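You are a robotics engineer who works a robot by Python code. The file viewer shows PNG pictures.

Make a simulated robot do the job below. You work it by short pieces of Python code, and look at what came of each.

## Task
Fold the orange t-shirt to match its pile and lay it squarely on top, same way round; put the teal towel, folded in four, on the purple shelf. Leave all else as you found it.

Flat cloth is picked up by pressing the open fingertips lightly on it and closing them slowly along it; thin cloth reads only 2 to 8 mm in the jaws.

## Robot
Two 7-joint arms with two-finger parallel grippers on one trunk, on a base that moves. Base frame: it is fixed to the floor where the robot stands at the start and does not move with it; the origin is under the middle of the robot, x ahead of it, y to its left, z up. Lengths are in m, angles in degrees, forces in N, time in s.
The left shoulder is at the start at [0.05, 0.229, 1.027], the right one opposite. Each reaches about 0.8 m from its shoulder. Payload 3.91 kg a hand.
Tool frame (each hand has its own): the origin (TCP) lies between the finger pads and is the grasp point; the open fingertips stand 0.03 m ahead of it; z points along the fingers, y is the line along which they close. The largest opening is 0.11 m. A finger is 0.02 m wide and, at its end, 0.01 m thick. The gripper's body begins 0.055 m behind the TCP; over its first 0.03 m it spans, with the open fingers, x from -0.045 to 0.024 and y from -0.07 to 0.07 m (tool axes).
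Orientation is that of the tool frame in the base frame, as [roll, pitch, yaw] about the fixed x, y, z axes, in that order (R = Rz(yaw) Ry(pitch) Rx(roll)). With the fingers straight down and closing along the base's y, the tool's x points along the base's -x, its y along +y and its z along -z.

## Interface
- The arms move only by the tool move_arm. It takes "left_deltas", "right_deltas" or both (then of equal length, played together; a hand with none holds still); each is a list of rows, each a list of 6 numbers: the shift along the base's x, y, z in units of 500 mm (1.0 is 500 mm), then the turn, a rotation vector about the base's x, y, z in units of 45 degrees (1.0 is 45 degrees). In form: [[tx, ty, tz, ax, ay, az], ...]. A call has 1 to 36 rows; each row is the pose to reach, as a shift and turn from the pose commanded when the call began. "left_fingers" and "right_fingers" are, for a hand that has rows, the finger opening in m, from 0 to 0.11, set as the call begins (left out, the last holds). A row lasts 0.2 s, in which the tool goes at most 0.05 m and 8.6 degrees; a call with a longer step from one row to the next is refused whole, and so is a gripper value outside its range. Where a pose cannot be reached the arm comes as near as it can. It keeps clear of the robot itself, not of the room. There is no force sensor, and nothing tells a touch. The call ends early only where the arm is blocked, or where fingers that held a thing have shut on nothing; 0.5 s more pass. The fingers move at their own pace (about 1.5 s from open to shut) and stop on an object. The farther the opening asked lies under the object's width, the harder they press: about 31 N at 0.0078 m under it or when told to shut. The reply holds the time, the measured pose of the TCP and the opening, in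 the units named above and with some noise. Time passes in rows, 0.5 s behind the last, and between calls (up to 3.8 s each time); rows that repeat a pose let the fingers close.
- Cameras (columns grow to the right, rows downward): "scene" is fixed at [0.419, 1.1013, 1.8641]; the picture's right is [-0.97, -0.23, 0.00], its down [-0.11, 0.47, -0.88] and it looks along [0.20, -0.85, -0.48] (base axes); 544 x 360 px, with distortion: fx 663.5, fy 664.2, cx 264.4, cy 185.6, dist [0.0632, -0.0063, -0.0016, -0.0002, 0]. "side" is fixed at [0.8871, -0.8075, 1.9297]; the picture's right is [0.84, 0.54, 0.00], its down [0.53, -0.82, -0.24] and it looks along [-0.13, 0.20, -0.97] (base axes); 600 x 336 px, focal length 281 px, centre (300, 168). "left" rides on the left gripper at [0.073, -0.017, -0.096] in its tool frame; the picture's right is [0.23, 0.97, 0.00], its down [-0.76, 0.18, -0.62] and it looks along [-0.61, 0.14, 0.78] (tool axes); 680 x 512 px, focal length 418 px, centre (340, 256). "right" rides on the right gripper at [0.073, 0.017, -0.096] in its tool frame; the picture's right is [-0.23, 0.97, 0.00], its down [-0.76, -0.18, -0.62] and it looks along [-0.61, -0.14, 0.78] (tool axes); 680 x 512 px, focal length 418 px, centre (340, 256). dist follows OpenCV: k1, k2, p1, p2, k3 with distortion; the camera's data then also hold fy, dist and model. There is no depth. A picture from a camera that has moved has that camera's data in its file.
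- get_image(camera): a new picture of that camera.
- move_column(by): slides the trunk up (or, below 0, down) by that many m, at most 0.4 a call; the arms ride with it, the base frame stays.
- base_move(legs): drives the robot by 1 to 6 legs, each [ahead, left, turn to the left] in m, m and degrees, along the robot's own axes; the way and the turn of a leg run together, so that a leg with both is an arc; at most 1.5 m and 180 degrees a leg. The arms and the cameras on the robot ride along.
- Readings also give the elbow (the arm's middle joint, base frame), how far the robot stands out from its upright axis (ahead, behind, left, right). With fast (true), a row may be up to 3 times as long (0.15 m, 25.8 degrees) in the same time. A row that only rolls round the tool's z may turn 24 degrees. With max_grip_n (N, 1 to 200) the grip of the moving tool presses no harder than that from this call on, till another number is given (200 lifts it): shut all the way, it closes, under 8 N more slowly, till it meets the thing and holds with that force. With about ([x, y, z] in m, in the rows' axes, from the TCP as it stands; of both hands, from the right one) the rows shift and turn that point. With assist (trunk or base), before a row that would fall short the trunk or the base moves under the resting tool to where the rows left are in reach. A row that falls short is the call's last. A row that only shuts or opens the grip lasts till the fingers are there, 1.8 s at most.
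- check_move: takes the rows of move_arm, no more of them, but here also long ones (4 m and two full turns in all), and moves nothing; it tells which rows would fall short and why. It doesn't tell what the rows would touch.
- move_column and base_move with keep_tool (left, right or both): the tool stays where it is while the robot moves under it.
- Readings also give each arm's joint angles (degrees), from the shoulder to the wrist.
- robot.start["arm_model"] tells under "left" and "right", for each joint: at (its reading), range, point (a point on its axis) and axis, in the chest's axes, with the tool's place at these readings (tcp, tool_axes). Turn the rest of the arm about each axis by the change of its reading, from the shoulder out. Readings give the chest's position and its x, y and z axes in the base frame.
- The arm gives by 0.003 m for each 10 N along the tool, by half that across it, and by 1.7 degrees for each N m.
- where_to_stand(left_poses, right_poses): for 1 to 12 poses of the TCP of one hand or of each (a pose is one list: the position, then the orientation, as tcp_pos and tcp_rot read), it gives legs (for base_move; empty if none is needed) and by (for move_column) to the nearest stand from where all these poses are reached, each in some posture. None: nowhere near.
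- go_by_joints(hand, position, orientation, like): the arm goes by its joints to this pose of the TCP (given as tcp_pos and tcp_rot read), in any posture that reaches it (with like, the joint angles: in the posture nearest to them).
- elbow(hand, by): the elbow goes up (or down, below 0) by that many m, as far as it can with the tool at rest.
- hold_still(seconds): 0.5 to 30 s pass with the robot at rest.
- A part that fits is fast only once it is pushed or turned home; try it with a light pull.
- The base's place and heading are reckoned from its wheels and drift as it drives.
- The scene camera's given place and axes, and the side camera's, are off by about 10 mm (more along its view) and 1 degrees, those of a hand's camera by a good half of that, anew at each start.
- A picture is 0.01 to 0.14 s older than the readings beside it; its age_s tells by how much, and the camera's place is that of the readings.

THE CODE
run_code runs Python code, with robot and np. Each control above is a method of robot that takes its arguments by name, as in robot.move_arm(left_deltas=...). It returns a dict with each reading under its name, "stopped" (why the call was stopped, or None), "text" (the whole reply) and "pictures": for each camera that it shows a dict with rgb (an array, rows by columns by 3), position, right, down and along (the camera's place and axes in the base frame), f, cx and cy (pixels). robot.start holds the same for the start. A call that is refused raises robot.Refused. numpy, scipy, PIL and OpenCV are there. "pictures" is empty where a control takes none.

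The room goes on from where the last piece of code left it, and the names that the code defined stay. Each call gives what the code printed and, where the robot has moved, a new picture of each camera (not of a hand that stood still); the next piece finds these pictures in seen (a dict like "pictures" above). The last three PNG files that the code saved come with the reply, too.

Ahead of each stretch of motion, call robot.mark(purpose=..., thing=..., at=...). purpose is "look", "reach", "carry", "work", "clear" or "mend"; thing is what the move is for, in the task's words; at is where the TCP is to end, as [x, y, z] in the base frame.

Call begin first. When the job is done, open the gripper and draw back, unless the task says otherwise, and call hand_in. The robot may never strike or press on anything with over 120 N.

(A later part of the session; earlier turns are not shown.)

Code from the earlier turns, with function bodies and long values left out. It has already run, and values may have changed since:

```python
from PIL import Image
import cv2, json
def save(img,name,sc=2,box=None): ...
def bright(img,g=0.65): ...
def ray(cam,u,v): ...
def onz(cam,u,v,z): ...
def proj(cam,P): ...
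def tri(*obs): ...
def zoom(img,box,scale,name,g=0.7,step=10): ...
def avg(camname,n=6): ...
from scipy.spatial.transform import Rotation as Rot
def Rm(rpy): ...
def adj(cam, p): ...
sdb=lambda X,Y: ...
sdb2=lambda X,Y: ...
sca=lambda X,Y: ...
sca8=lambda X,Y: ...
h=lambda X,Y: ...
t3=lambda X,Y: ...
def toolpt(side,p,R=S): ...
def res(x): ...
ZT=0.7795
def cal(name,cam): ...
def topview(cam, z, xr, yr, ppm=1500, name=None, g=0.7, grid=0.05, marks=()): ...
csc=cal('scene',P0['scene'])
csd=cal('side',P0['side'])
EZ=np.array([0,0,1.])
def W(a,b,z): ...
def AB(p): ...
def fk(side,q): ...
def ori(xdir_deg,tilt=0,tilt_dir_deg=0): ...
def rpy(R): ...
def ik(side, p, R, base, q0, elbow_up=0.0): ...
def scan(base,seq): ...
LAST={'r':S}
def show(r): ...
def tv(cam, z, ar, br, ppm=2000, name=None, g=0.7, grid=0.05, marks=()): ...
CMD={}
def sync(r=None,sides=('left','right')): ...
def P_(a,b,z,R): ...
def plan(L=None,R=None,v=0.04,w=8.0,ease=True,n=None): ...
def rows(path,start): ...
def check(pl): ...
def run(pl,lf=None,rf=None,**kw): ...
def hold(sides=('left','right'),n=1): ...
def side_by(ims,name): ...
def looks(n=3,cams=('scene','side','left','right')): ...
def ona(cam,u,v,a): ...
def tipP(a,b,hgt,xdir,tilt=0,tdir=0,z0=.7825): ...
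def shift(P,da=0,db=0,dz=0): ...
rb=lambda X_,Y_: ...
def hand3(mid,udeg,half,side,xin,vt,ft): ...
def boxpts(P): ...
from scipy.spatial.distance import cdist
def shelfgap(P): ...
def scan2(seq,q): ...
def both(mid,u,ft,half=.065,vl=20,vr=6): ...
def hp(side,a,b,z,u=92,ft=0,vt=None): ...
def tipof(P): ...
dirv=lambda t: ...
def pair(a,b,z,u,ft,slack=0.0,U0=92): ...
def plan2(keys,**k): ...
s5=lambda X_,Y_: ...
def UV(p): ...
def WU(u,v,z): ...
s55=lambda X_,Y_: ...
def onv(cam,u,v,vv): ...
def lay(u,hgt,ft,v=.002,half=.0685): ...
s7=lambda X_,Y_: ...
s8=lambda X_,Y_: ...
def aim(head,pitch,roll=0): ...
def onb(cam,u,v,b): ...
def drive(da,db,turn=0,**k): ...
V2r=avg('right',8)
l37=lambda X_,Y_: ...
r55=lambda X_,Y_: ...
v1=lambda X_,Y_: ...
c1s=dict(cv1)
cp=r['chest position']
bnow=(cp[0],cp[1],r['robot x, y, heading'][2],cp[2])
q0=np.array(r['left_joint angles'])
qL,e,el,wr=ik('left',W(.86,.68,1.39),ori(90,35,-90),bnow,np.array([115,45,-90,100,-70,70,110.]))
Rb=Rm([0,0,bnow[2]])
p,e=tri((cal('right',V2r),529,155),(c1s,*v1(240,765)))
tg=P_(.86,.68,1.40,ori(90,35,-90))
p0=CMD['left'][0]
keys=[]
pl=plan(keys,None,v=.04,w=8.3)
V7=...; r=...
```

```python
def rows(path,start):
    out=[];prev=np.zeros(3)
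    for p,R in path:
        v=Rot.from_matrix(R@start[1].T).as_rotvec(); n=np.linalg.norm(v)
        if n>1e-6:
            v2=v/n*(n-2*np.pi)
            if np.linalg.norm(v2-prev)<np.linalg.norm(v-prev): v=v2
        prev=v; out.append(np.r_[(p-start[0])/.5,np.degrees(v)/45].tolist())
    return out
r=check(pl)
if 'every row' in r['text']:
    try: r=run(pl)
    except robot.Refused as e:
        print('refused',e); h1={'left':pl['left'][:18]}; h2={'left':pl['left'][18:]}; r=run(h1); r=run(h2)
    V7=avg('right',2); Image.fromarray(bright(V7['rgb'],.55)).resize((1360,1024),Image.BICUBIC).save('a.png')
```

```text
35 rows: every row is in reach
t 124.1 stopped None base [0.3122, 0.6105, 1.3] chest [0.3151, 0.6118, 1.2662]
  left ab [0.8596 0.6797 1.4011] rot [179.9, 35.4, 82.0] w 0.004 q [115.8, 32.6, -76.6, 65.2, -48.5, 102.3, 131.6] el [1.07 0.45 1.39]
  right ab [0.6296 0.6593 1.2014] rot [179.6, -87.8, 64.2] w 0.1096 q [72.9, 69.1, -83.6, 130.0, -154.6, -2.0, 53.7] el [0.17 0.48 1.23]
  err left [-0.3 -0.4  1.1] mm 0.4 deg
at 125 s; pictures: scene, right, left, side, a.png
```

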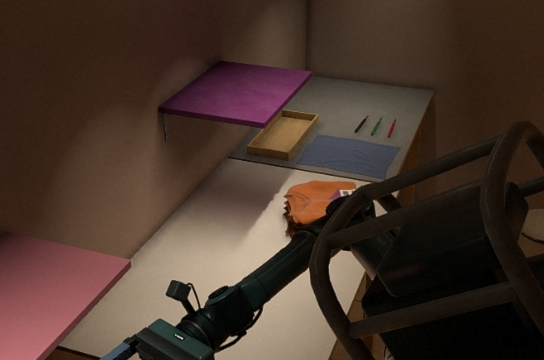

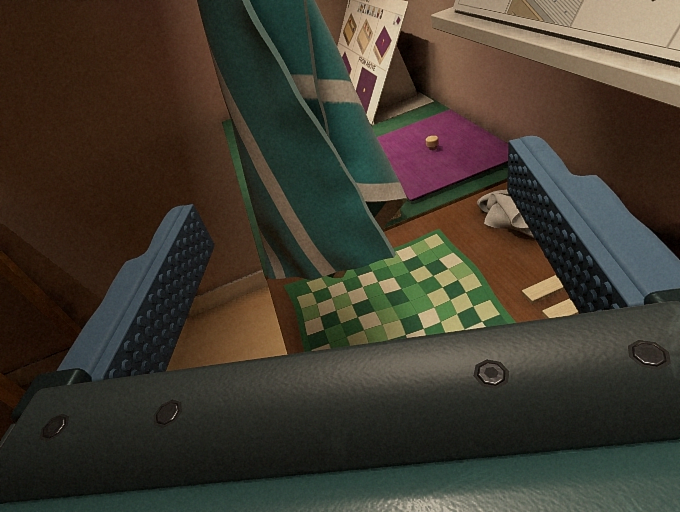

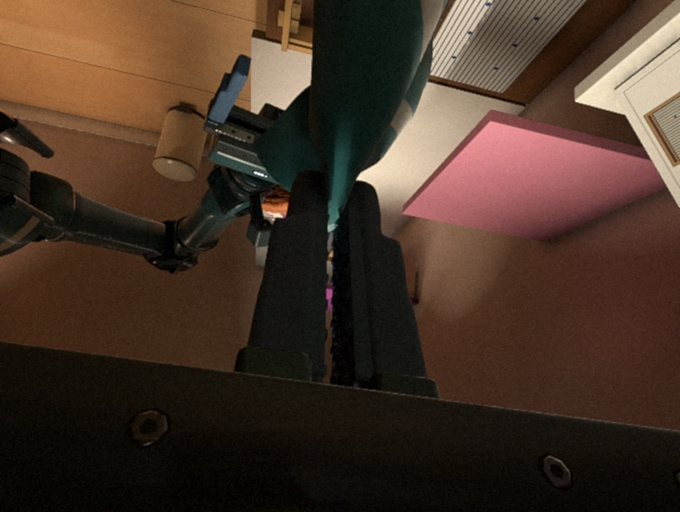

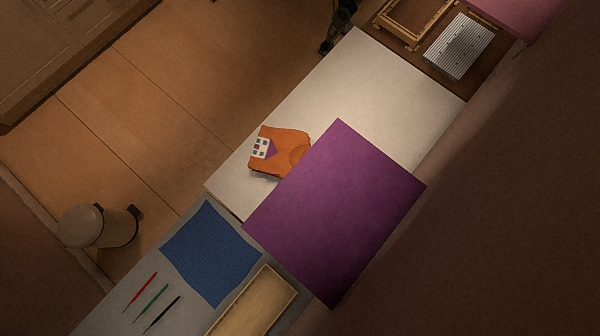

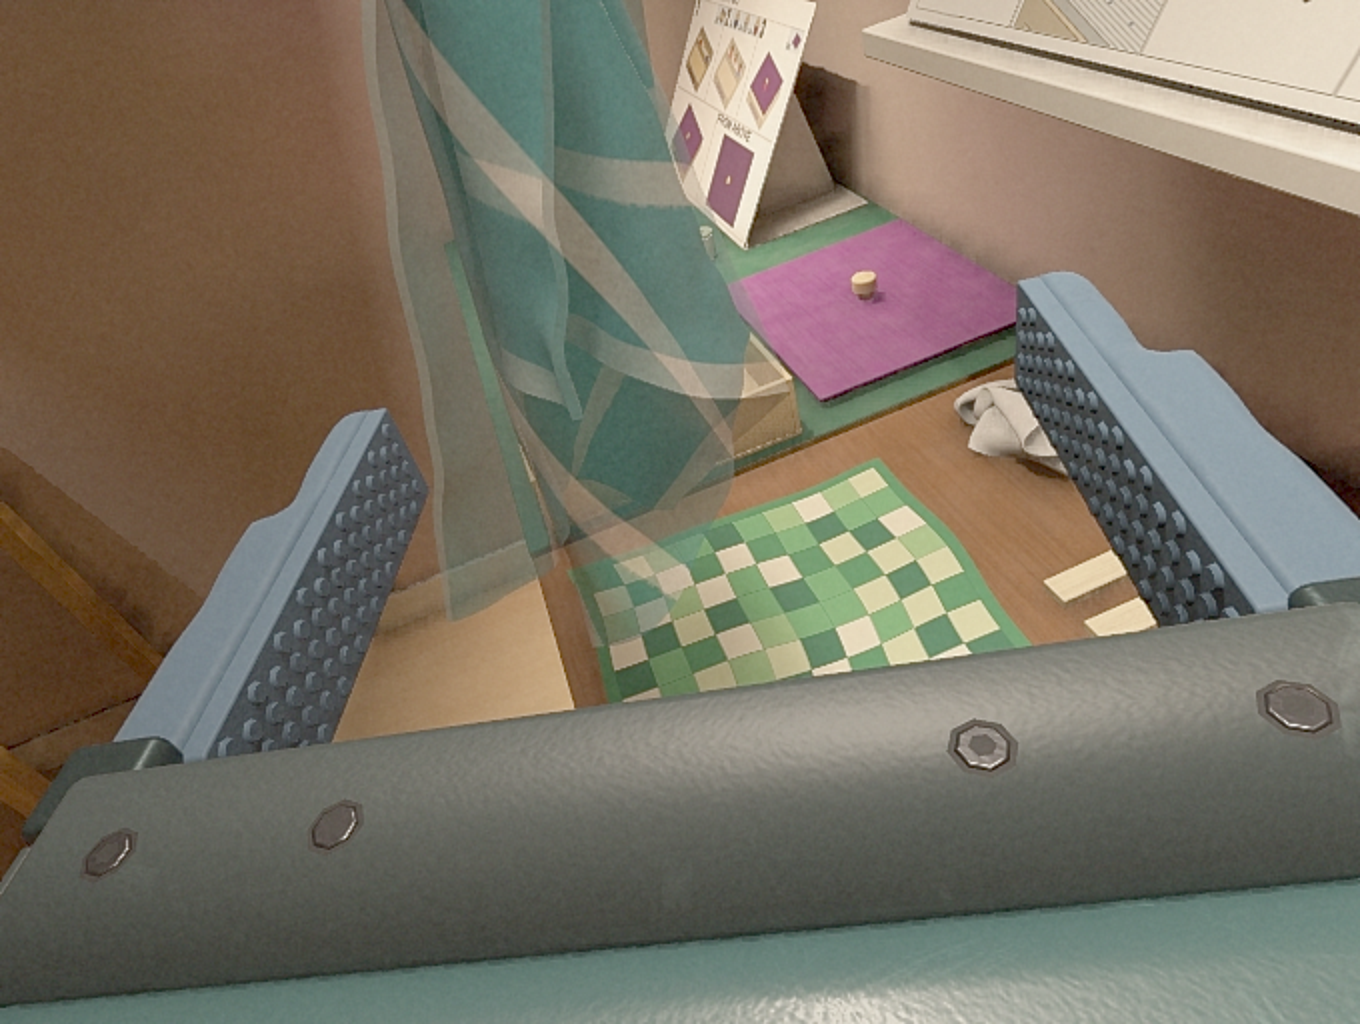

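```python
r=drive(-.78,.025)
B1={k:robot.get_image(camera=k)['pictures'][k] for k in('scene','side','right')}
B1b=robot.get_image(camera='right')['pictures']['right']
print(np.abs(B1['right']['rgb'].astype(int)-B1b['rgb']).mean())
zoom(B1['scene']['rgb'],(120,40,420,360),4,'a.png',g=.5); zoom(B1['side']['rgb'],(270,0,450,150),7,'b.png',g=.55)
Image.fromarray(bright(B1['right']['rgb'],.55)).resize((1360,1024),Image.BICUBIC).save('c.png')
```

```text
t 137.7 stopped None base [0.2273, -0.1906, 1.2] chest [0.2264, -0.1918, 1.2665]
  left ab [0.0488 0.7062 1.4014] rot [179.8, 35.3, 81.4] w 0.004 q [115.8, 32.7, -76.6, 65.4, -48.5, 102.3, 131.5] el [0.26 0.48 1.39]
  right ab [-0.1811  0.685   1.2012] rot [179.3, -87.7, 64.2] w 0.1096 q [72.9, 69.1, -83.6, 130.0, -154.6, -2.0, 53.7] el [-0.64  0.5   1.23]
robot at [-0.1579  0.2512  1.2665]
6.516435929840687
at 140 s; pictures: scene, right, left, side, a.png, b.png, c.png
```

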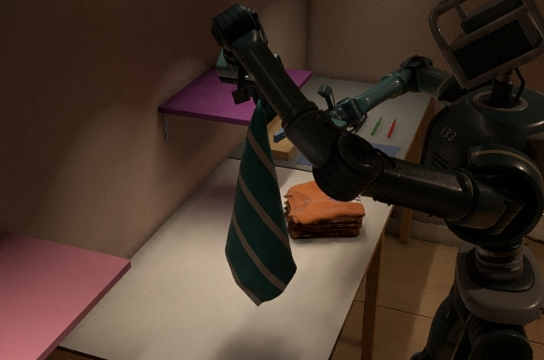

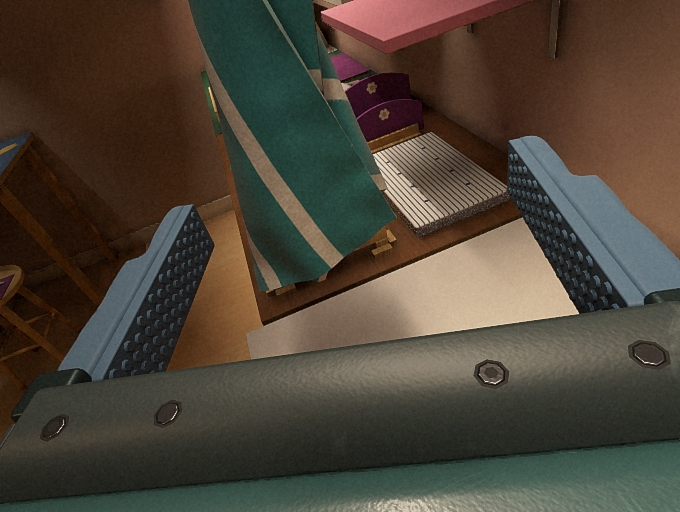

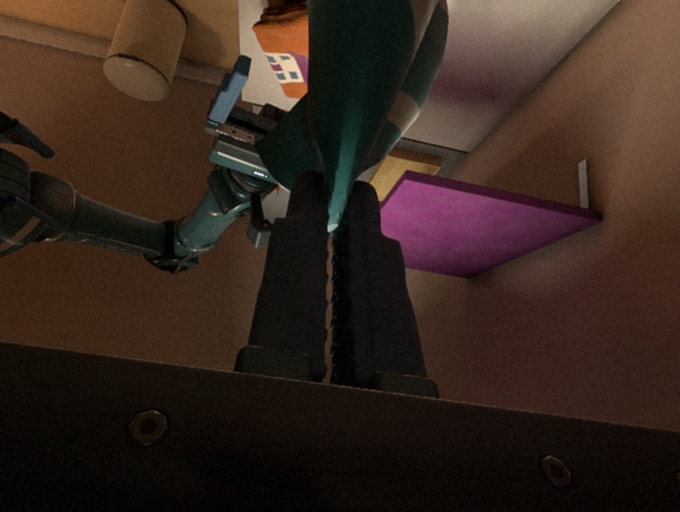

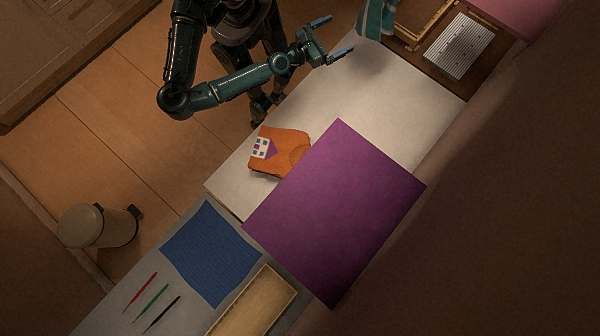

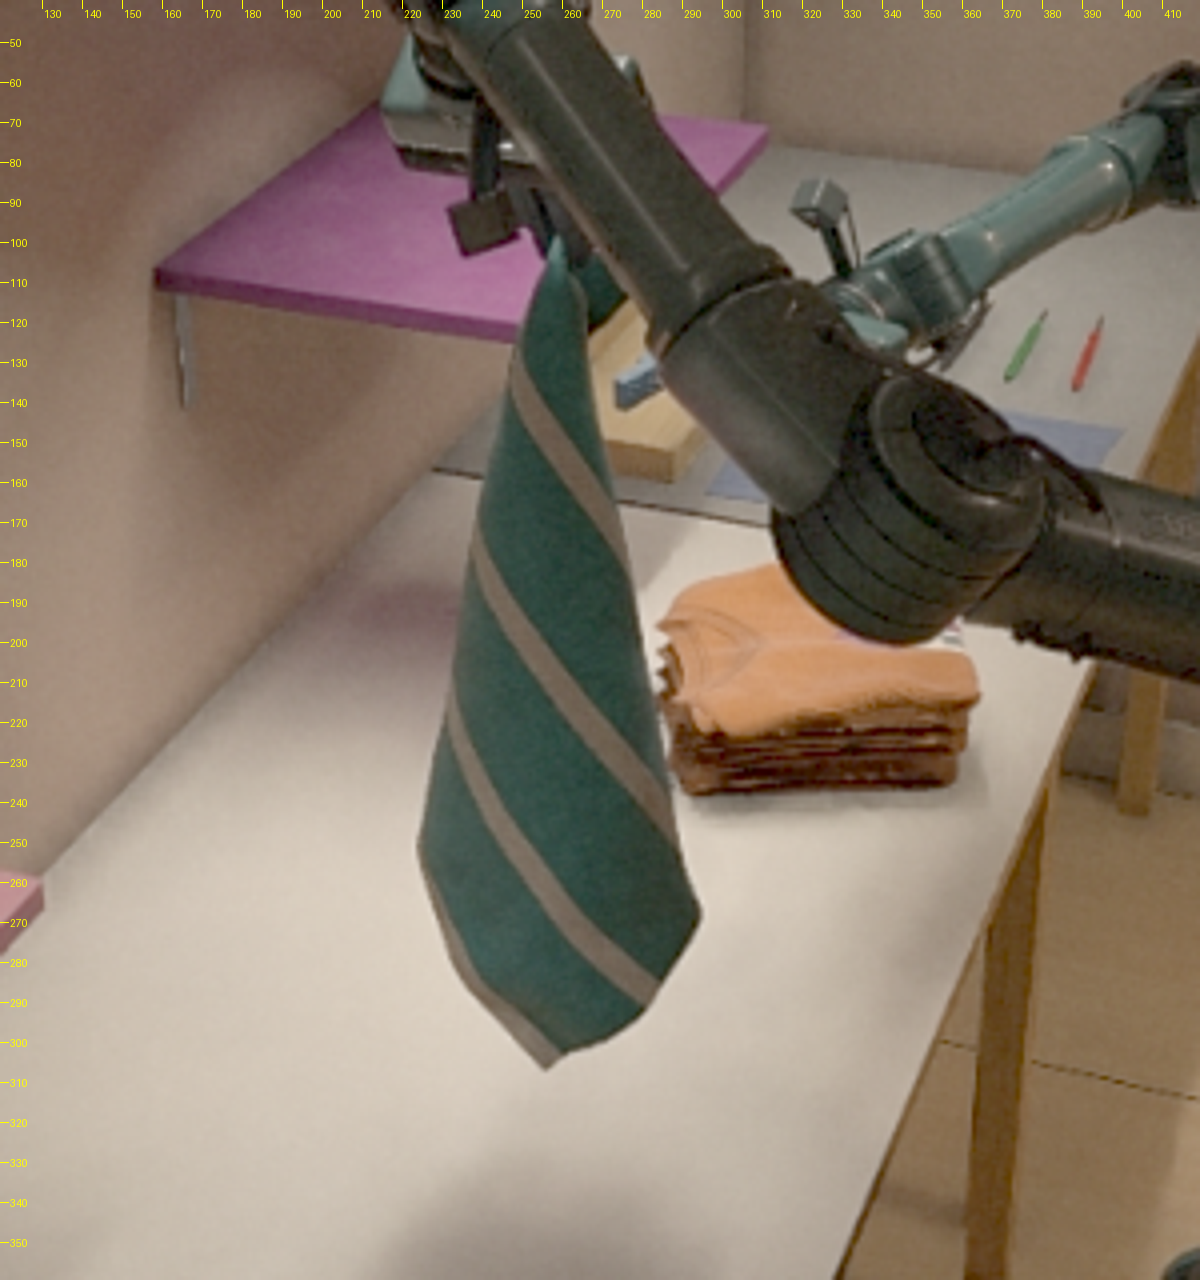

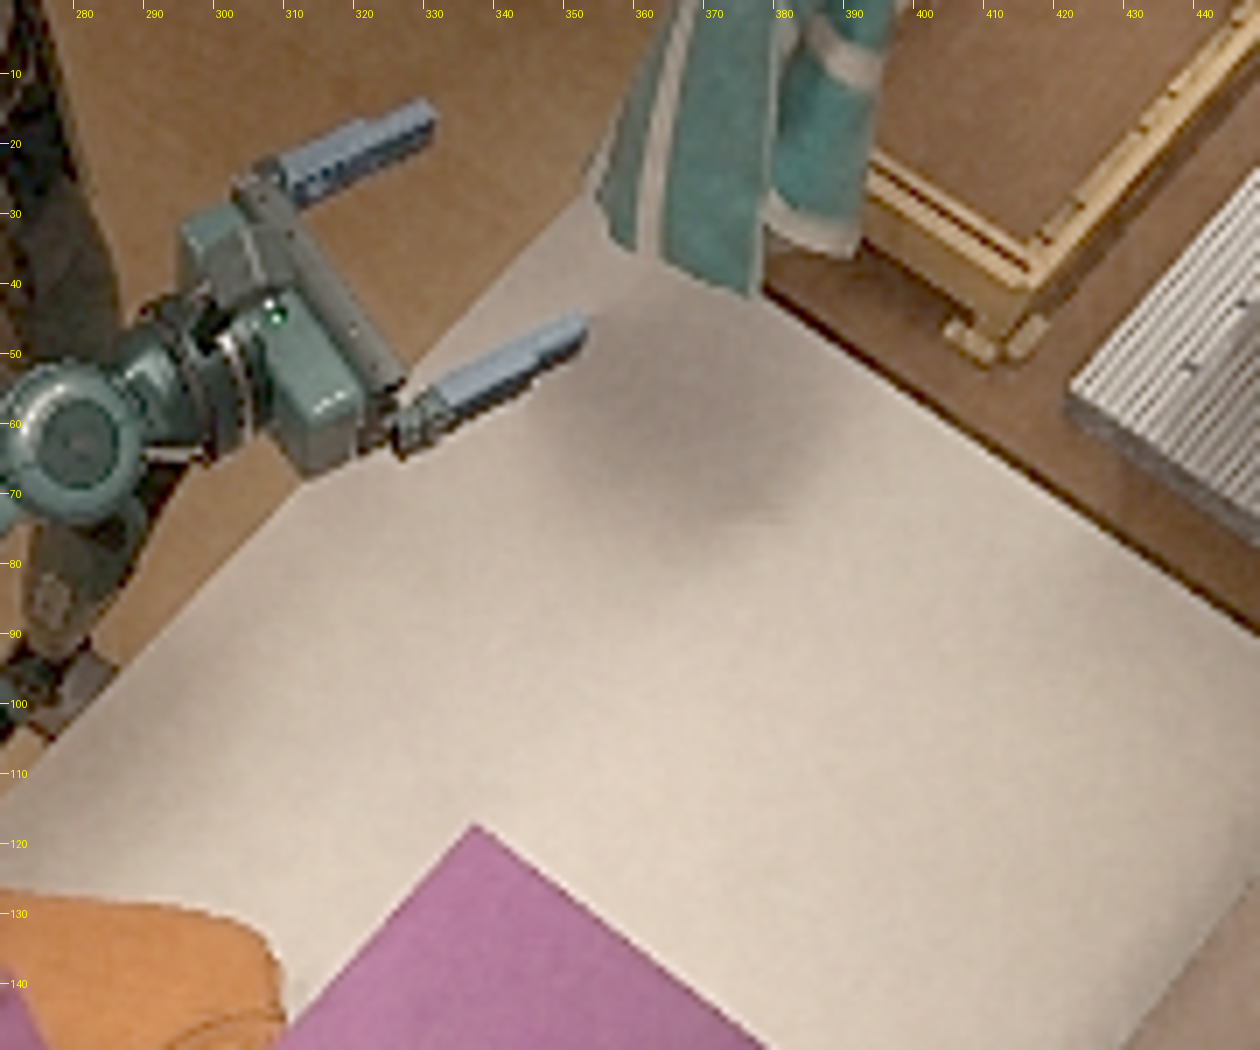

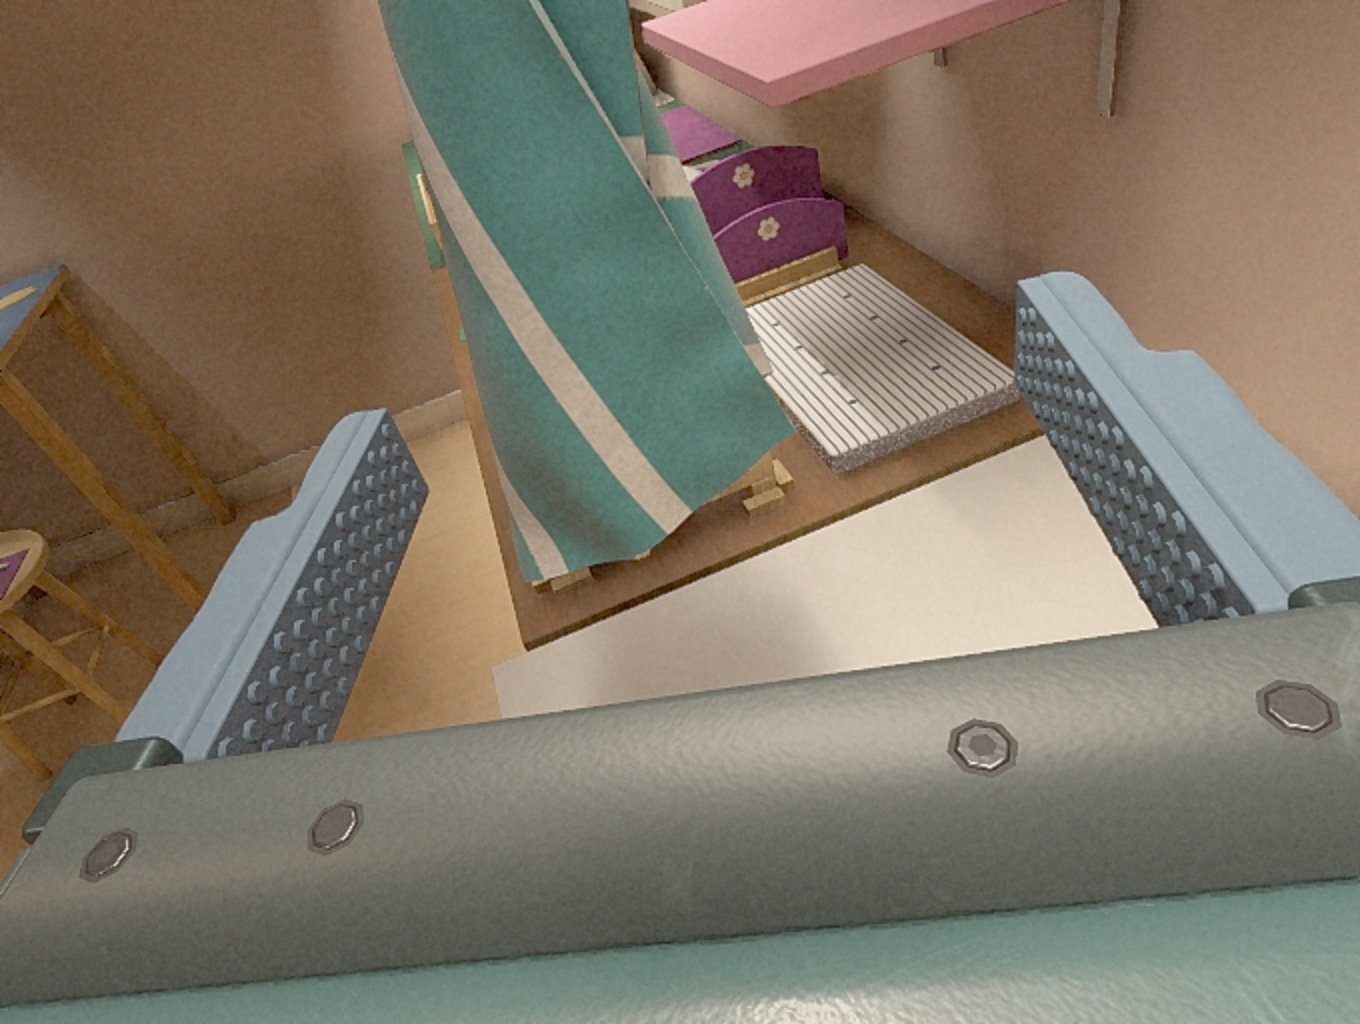

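```python
def tealmask(img):
    f=cv2.GaussianBlur(img.astype(np.float32),(0,0),1.0); return (f[...,1]>f[...,0]*1.25+2)
fr=[robot.get_image(camera='right')['pictures']['right'] for i in range(8)]
for c in fr:
    m=tealmask(c['rgb'])[150:260,330:440]; ys,xs=np.nonzero(m); i=np.argmax(xs+0.3*ys); print(xs[i]+330,ys[i]+150,end=' | ')
B2=looks(4,('side','right','scene'))
P=CMD['right']
for sy,uv in((-.06,(270+432/7,110/7)),(.06,(270+588/7,322/7))):
    t=P[0]+P[1]@[0,sy,.03]; print('\ntold',AB(t),'seen',AB(onz(csd,*uv,t[2])))
cr=cal('right',B2['right'])
print('table corner',AB(onz(cr,247,332.5,ZT)),'pink corner',AB(onz(cr,386,41,1.119)))
zoom(B2['right']['rgb'],(220,90,440,310),5,'a.png',g=.5,step=20); zoom(B2['side']['rgb'],(340,0,410,55),16,'b.png',g=.55,step=5)
```

```text
395 220 | 395 220 | 395 220 | 395 220 | 395 220 | 395 220 | 395 220 | 395 220 | 
told [-0.1337  0.6375  1.2   ] seen [-0.119   0.6248  1.2   ]

told [-0.1716  0.7514  1.2   ] seen [-0.1591  0.7426  1.2   ]
table corner [0.2255 0.5512 0.7795] pink corner [0.2951 0.8906 1.119 ]
at 141 s; pictures: a.png, b.png
```

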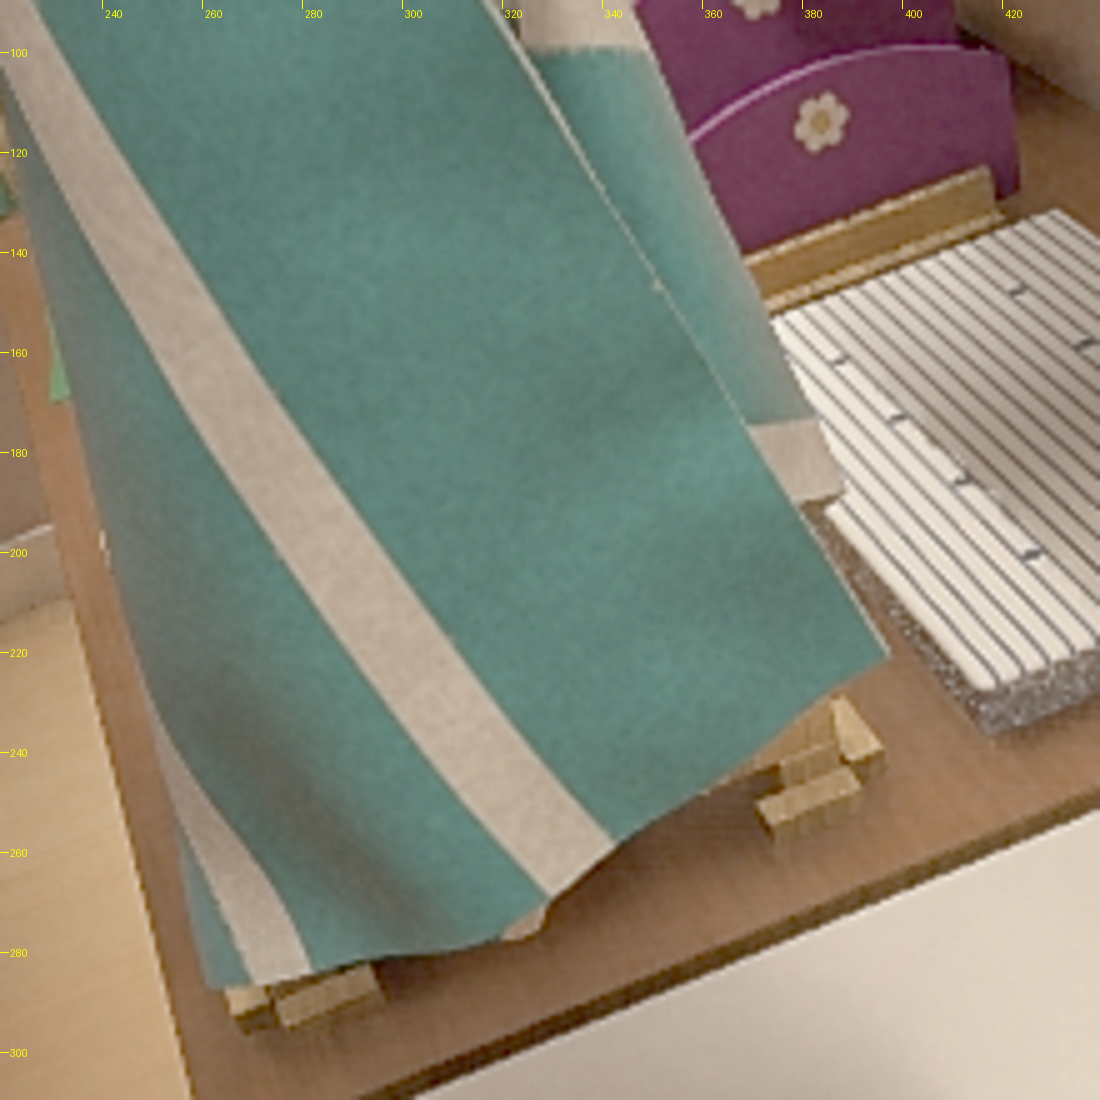

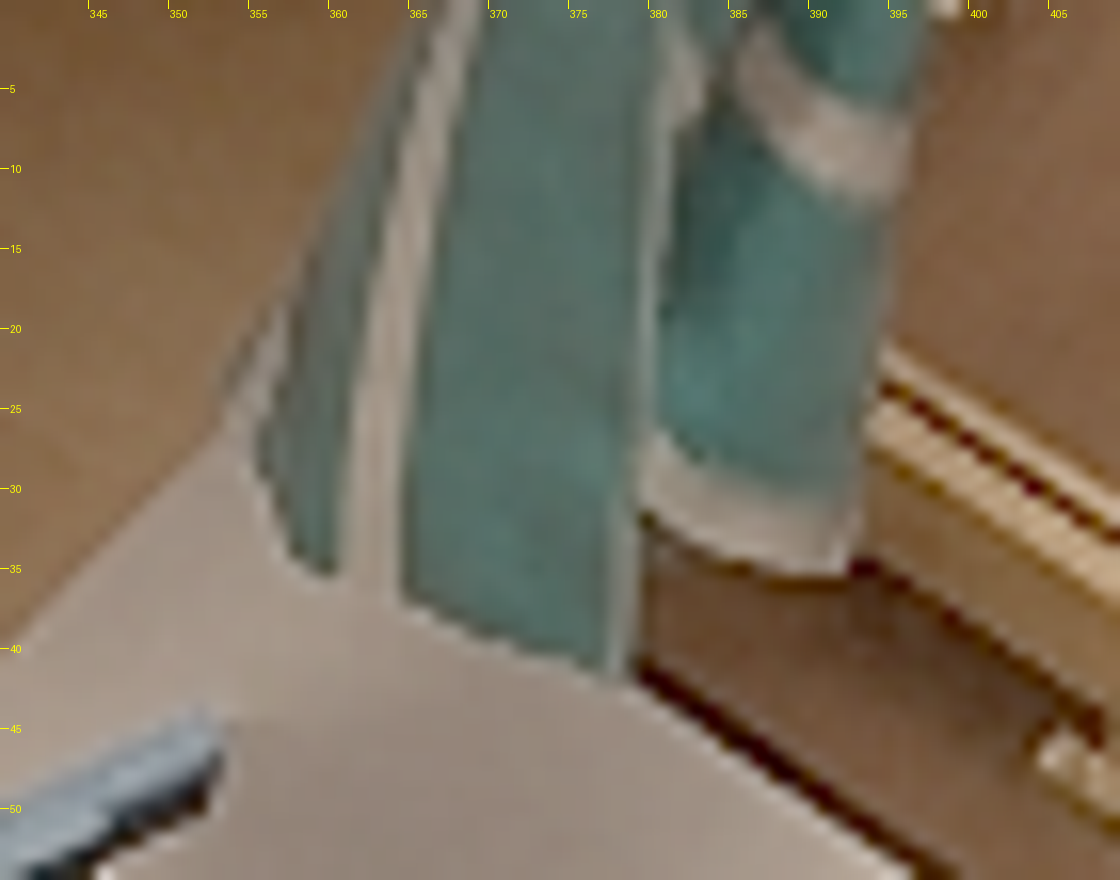

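```python
DR=W(-.012,.012,0)
def sh(c,d): c=dict(c); c['position']=c['position']+d; return c
sd2,sc2=sh(csd,DR),sh(csc,DR)
r5=lambda X_,Y_:(220+X_/5,90+Y_/5); s16=lambda X_,Y_:(340+X_/16,Y_/16)
Apt,e=tri((cr,*r5(890,656)),(sd2,*s16(615,682))); print('A',AB(Apt),e)
S1,e=tri((cr,*r5(613,846)),(sd2,*s16(400,598))); print('stripe a',AB(S1),e)
S2,e=tri((cr,*r5(550,896)),(sd2,*s16(338,580))); print('stripe b',AB(S2),e)
# a point higher on the held edge: where the side ray meets the plane of the edge in the right picture
o1,d1=ray(cr,*r5(890,656)); _,d2=ray(cr,*r5(487,0)); n=np.cross(d1,d2)
o,d=ray(sd2,*s16(655,200)); E=o+d*((o1-o)@n)/(d@n); print('edge pt',AB(E))
e1=(E-Apt)/np.linalg.norm(E-Apt); e2=(S1-Apt)/np.linalg.norm(S1-Apt); nn=np.cross(e1,e2)
print('edge dir',AB(e1),'side dir',AB(e2),'normal',AB(nn),'dot',e1@e2)
print('grip',AB(tipof(CMD['left'])),'grip to A',np.linalg.norm(tipof(CMD['left'])-Apt))
p,e=tri((cr,*r5(222,988)),(sc2,120+703/4,40+912/4)); print(AB(p),e)
print('lowest',ona(sc2,120+546/4,40+1070/4,.08),ona(sc2,120+546/4,40+1070/4,.04))
```

```text
A [-0.0021  0.7634  1.0593] [0.0009612311517755274, 0.0009612311517754509]
stripe a [-0.0022  0.708   1.0424] [0.0013603575906829298, 0.0013603575906829823]
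stripe b [-0.0071  0.6942  1.0417] [0.0011890054352652363, 0.0011890054352651795]
edge pt [0.0076 0.7315 1.1649]
edge dir [ 0.0879 -0.2882  0.9535] side dir [-0.0001 -0.9564 -0.292 ] normal [-0.9961 -0.0256  0.0841] dot -0.0027130625624563758
grip [0.0315 0.7061 1.3769] grip to A 0.32444759391466704
[0.0429 0.6294 1.0089] [0.0013539505239376147, 0.0013539505239375704]
lowest [0.08   0.7055 0.907 ] [0.04  0.722 0.871]
at 141 s; pictures: none, as the robot has not moved
```

```python
Lc=CMD['left']; Qz=Rot.from_rotvec(EZ*np.radians(-65)).as_matrix()
Lt=(W(-.01,.62,1.345),Qz@Lc[1]); Apred=Lt[0]+Qz@(Apt-Lc[0]); print('A predicted',AB(Apred))
RR=ori(112,88,112)
Rt=(Apred+.03*EZ-.11*RR[:,2],RR)
pl=plan([Lt],[Rt],v=.025,w=5.5); r=check(pl)
print(min(shelfgap(x) for x in pl['right']),min(cdist(boxpts(a),boxpts(b)).min() for a,b in zip(pl['left'],pl['right'])))
if 'every row' in r['text']:
    robot.mark(purpose='reach',thing='teal towel',at=Apred.tolist())
    r=run(pl,None,.06)
```

```text
A predicted [-0.0834  0.598   1.0029]
14 rows: every row is in reach
0.07533270320825006 0.311636104636017
t 144.0 stopped None base [0.2273, -0.1907, 1.2] chest [0.2266, -0.1923, 1.2666]
  left ab [-0.0102  0.6203  1.3448] rot [179.9, 35.3, 16.4] w 0.004 q [120.1, 23.5, -93.8, 73.5, -29.2, 115.1, 81.0] el [0.22 0.5  1.41]
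  right ab [-0.1859  0.6393  1.0367] rot [171.4, -88.3, 112.4] w 0.0604 q [83.7, 48.3, -124.6, 96.6, -164.2, -58.1, 44.4] el [-0.56  0.58  1.23]
  err left [ 0.3 -0.2 -0.2] mm 0.1 deg
  err right [ 0.1 -0.5 -0.1] mm 0.4 deg
at 144 s; pictures: scene, right, left, side
```

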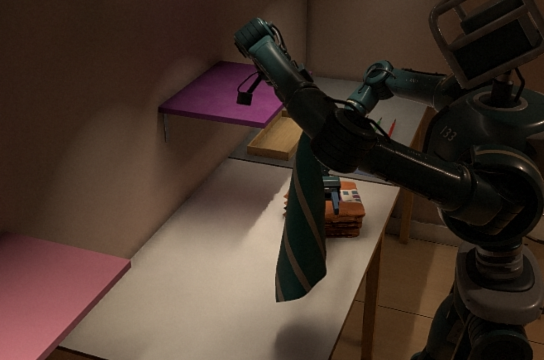

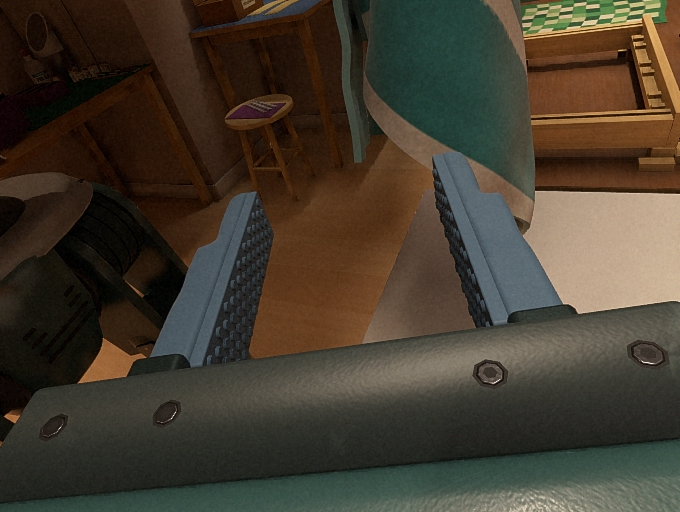

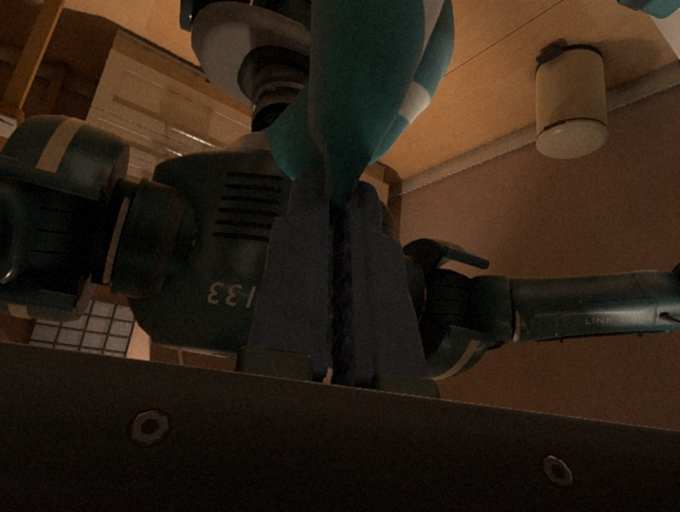

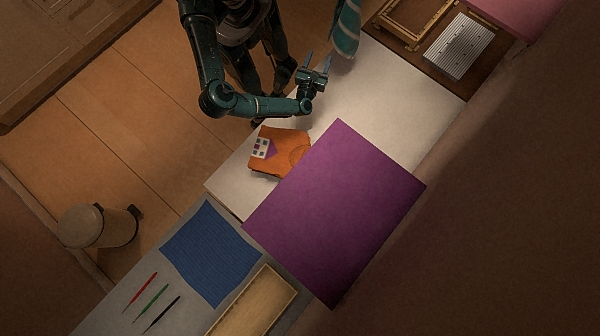

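```python
fr=[robot.get_image(camera='right')['pictures']['right'] for i in range(6)]
for c in fr:
    m=tealmask(c['rgb'])[20:60,250:440]; xs=np.nonzero(m.mean(0)>.3)[0]; print(xs.min()+250,end=' ')
B3=looks(4,('side','right','scene')); cr=cal('right',B3['right'])
zoom(B3['right']['rgb'],(260,0,560,260),4.5,'a.png',g=.5,step=20); zoom(B3['side']['rgb'],(295,0,375,85),12,'b.png',g=.5,step=5)
print(proj(cr,Apred),proj(sd2,Apred))
```

```text
376 376 377 377 377 377 [[358.0998 166.2922]] [[326.5349  42.0816]]
at 147 s; pictures: a.png, b.png
```

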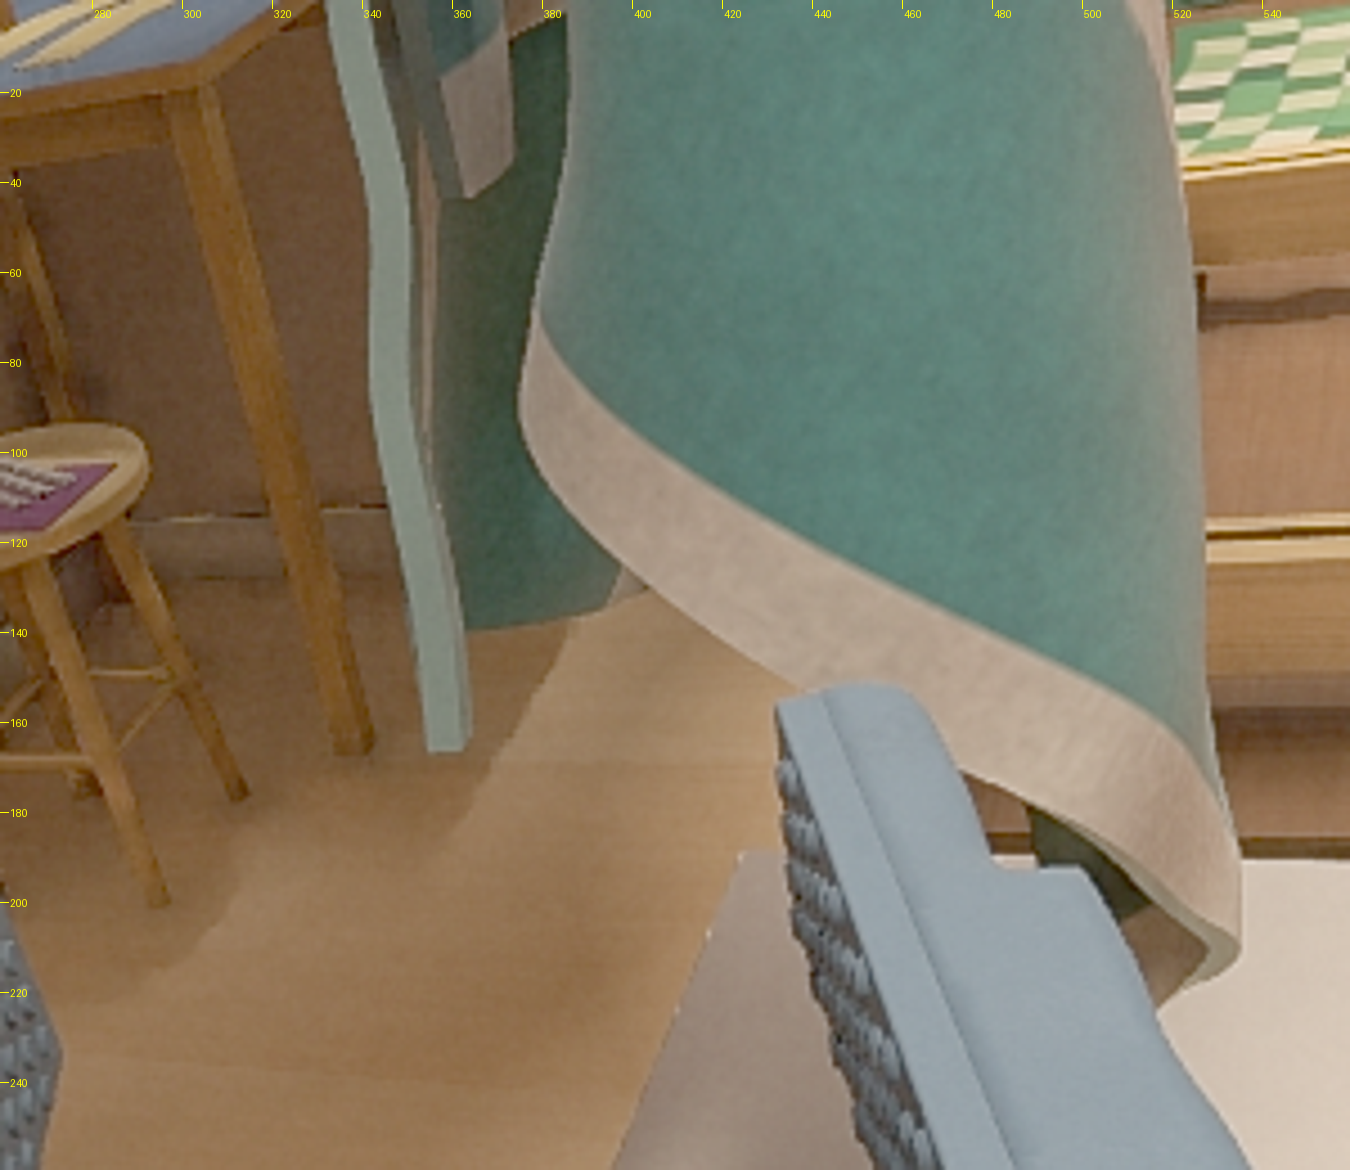

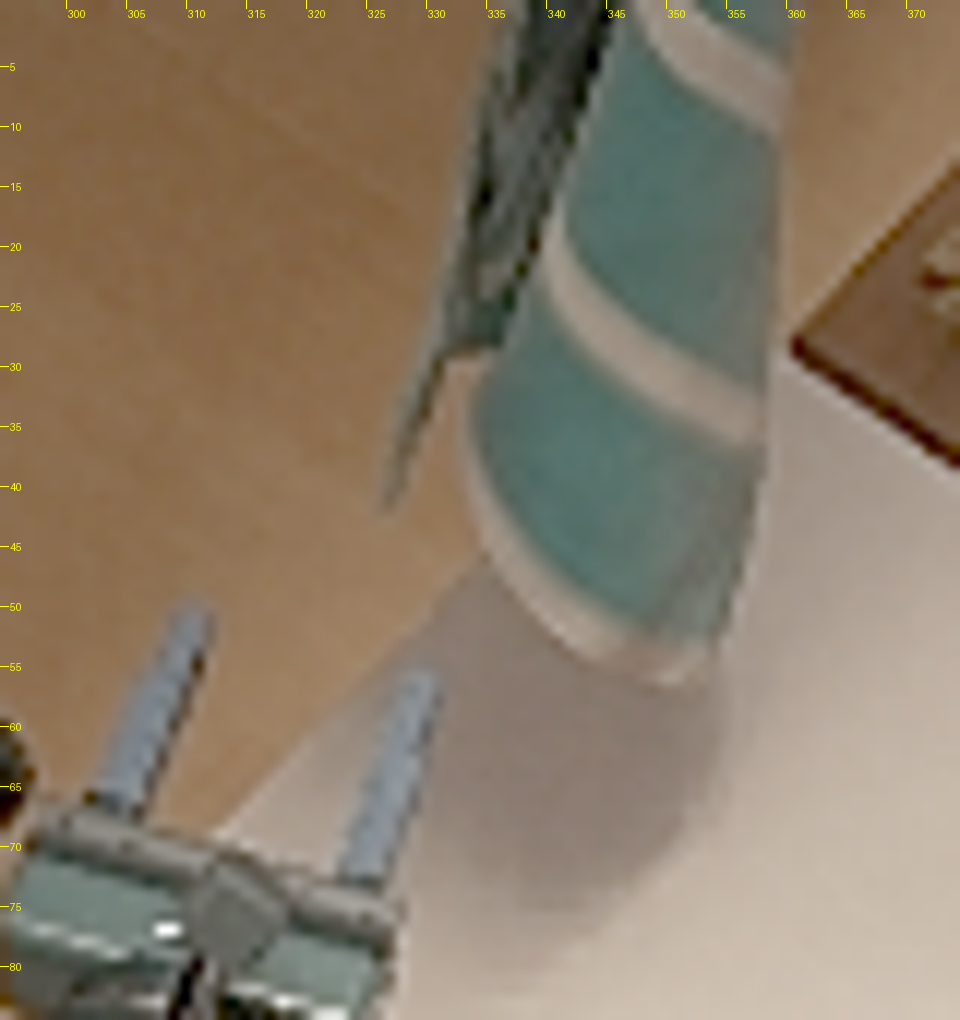

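```python
A2_,e=tri((cr,358,166),(sd2,326.6,42)); print(AB(A2_),e)
p,e=tri((cr,376,90),(sd2,334,35)); print('roll ahead of A by',(p-A2_)@RR[:,2],(p-A2_)@RR[:,1],e)
Rt=(A2_+.012*EZ-.003*RR[:,2],RR)
r=run(plan(None,[Rt],v=.025),None,.036)
c=robot.get_image(camera='right')['pictures']['right']; Image.fromarray(bright(c['rgb'],.55)).save('a.png')
r=run(hold(('right',),4),None,0.)
```

```text
[-0.0829  0.5978  1.0028] [8.151992082961604e-05, 8.151992082963869e-05]
roll ahead of A by 0.010463327549947629 0.01934714683385784 [0.002835022923882592, 0.002835022923882572]
t 148.7 stopped None base [0.2273, -0.1907, 1.2] chest [0.2266, -0.1923, 1.2665]
  left ab [-0.0101  0.6204  1.3452] rot [179.8, 35.2, 16.5] w 0.004 q [120.1, 23.5, -93.7, 73.4, -29.2, 115.2, 81.1] el [0.22 0.5  1.41]
  right ab [-0.0861  0.5985  1.0154] rot [-175.3, -88.1, 99.1] w 0.0364 q [80.2, 33.6, -124.8, 98.5, -151.5, -45.0, 33.7] el [-0.49  0.62  1.21]
  err right [-0.5 -0.4  0.5] mm 0.2 deg
t 151.2 stopped None base [0.2273, -0.1907, 1.2] chest [0.2266, -0.1922, 1.2665]
  left ab [-0.01    0.6204  1.3451] rot [179.8, 35.2, 16.5] w 0.004 q [120.1, 23.5, -93.7, 73.4, -29.2, 115.2, 81.1] el [0.22 0.5  1.41]
  right ab [-0.0863  0.5987  1.0155] rot [-175.0, -88.2, 98.9] w 0.0025 q [80.2, 33.7, -124.8, 98.5, -151.5, -44.9, 33.7] el [-0.49  0.62  1.21]
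  err right [-0.4 -0.6  0.6] mm 0.3 deg
at 152 s; pictures: scene, right, side, a.png
```

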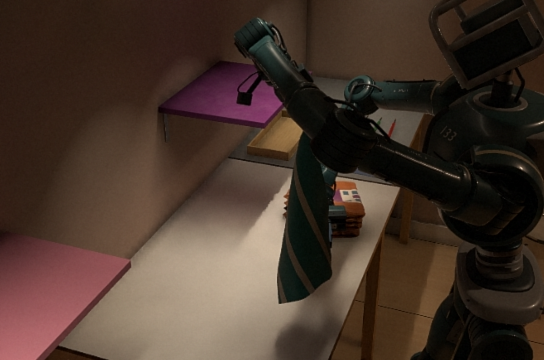

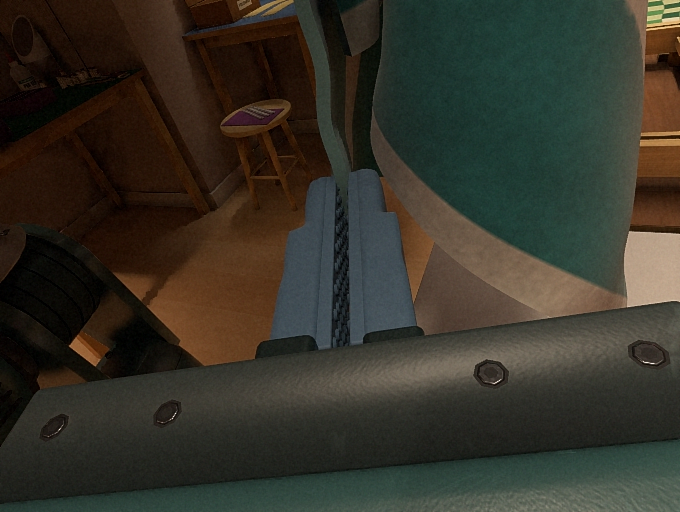

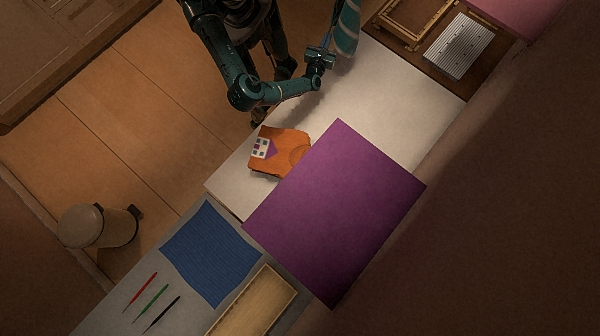

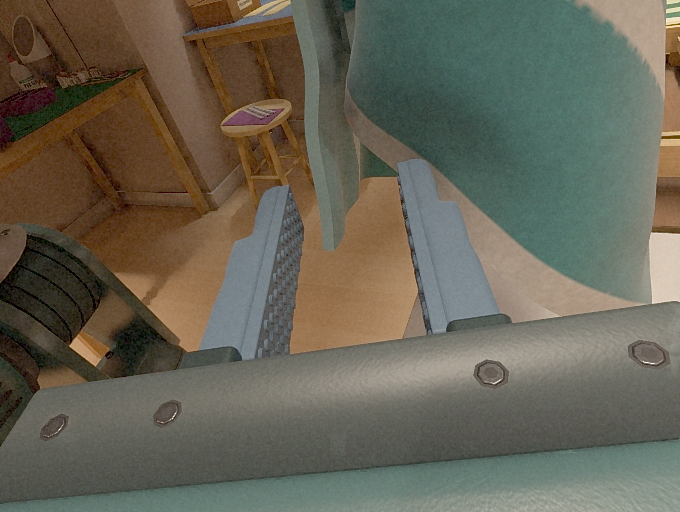

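```python
def TP(a,b,z,R): return (W(a,b,z)-.03*R[:,2],R)
Lr=lambda d:Rot.from_rotvec(EZ*np.radians(d)).as_matrix()@ori(90,35,-90)
kl=[TP(.0,.61,1.31,Lr(-42)),TP(.07,.62,1.27,Lr(-18)),TP(.113,.62,1.21,Lr(0))]
kr=[TP(-.185,.60,1.095,ori(95,60,95)),TP(-.205,.61,1.185,ori(90,36,90)),TP(-.185,.62,1.21,ori(90,17,90))]
pl=plan(kl,kr,v=.028,w=6); r=check(pl)
print(np.round([np.linalg.norm(tipof(a)-tipof(b)) for a,b in zip(pl['left'],pl['right'])],3))
print(min(shelfgap(x) for x in pl['right']))
```

```text
15 rows: right hand would fall short: row 6, 7, 8, 9, 10, 11, 12, 13, 14, 15 (row 6: joint 3, 5 at its end (1 is at the shoulder); short by 0.018 m and 4.0 degrees; another posture of the arm reaches the last pose; with assist the robot looks for a place from which the rows are in reach)
[0.308 0.304 0.3   0.296 0.293 0.288 0.281 0.275 0.274 0.28  0.289 0.295 0.297 0.298 0.298]
0.12621268500946814
at 154 s; pictures: scene, side
```

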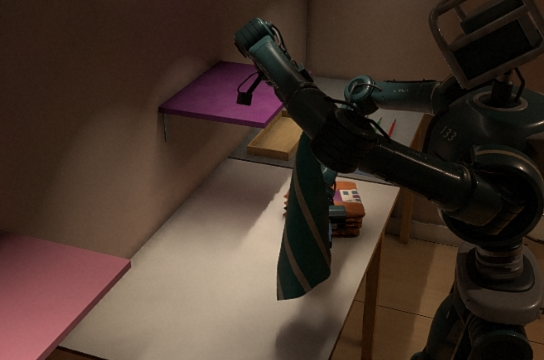

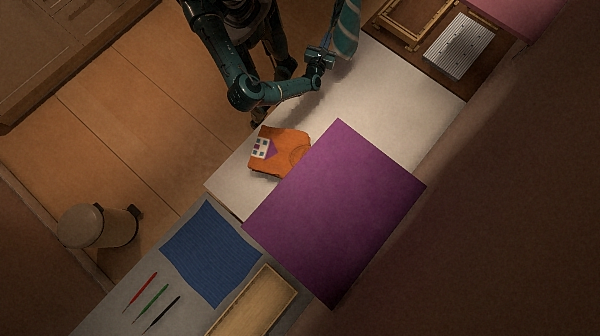

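```python
r=LAST['r']; cp=np.array(r['chest position']); bnow=(cp[0],cp[1],r['robot x, y, heading'][2],cp[2]); Rb=np.array(r['chest axes']).T; print(Rb)
qa=np.array(r['right_joint angles'])
Rend=TP(-.185,.62,1.21,ori(90,20,90))
qb,e,el,wr=ik('right',Rend[0],Rend[1],bnow,np.array([115,40,-105,120,-80,70,10.])); print(qb.round(),e,el,wr)
pa,Ra,_,_=fk('right',qa); dp=CMD['right'][0]-(Rb@pa+cp); dR=CMD['right'][1]@(Rb@Ra).T; print(dp,np.degrees(Rot.from_matrix(dR).magnitude()))
kr=[];kl=[]
La=tipof(CMD['left']); Lb=W(.113,.62,1.21)
for t in np.linspace(0,1,9)[1:]:
    p,Rq,_,_=fk('right',qa+(qb-qa)*t); P=(Rb@p+cp+dp*(1-t),Rot.from_rotvec(Rot.from_matrix(dR).as_rotvec()*(1-t)).as_matrix()@Rb@Rq)
    tl=La+(Lb-La)*t**1.5; d=tl-tipof(P); n=np.linalg.norm(d)
    if n>.302: tl=tipof(P)+d/n*.302
    RL=Lr(-65*(1-t)); kr.append(P); kl.append((tl-.03*RL[:,2],RL))
    print(round(t,2),AB(tipof(P)).round(3),AB(P[1][:,2]).round(2),AB(tl).round(3),round(n,3))
pl=plan(kl,kr,v=.028,w=6); r=check(pl)
print(min(cdist(boxpts(a),boxpts(b)).min() for a,b in zip(pl['left'],pl['right'])))
```

```text
[[ 0.9999 -0.0168  0.    ]
 [ 0.0168  0.9999  0.    ]
 [ 0.      0.      1.    ]]
[114.  47. -87. 120. -63.  79.  -5.] 0.0012379490794373952 [-0.5522  0.5764  1.3593] [-0.2602  0.6199  1.4167]
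[ 0.0002  0.0006 -0.0003] 0.2178743868410529
0.12 [-0.035  0.657  1.043] [ 0.98 -0.13 -0.13] [-0.012  0.605  1.316] 0.278
0.25 [-0.031  0.713  1.073] [ 0.97  0.08 -0.23] [-0.001  0.606  1.307] 0.259
0.38 [-0.039  0.748  1.1  ] [ 0.91  0.22 -0.34] [0.013 0.608 1.295] 0.246
0.5 [-0.056  0.759  1.123] [ 0.83  0.29 -0.48] [0.029 0.61  1.281] 0.234
0.62 [-0.079  0.748  1.145] [ 0.74  0.28 -0.62] [0.047 0.612 1.266] 0.222
0.75 [-0.107  0.718  1.165] [ 0.63  0.22 -0.75] [0.067 0.614 1.249] 0.219
0.88 [-0.142  0.673  1.187] [ 0.5   0.11 -0.86] [0.089 0.617 1.23 ] 0.242
1.0 [-0.187  0.62   1.21 ] [ 0.34  0.   -0.94] [0.113 0.62  1.21 ] 0.3
18 rows: every row is in reach
0.1466432267973779
at 154 s; pictures: scene, side
```

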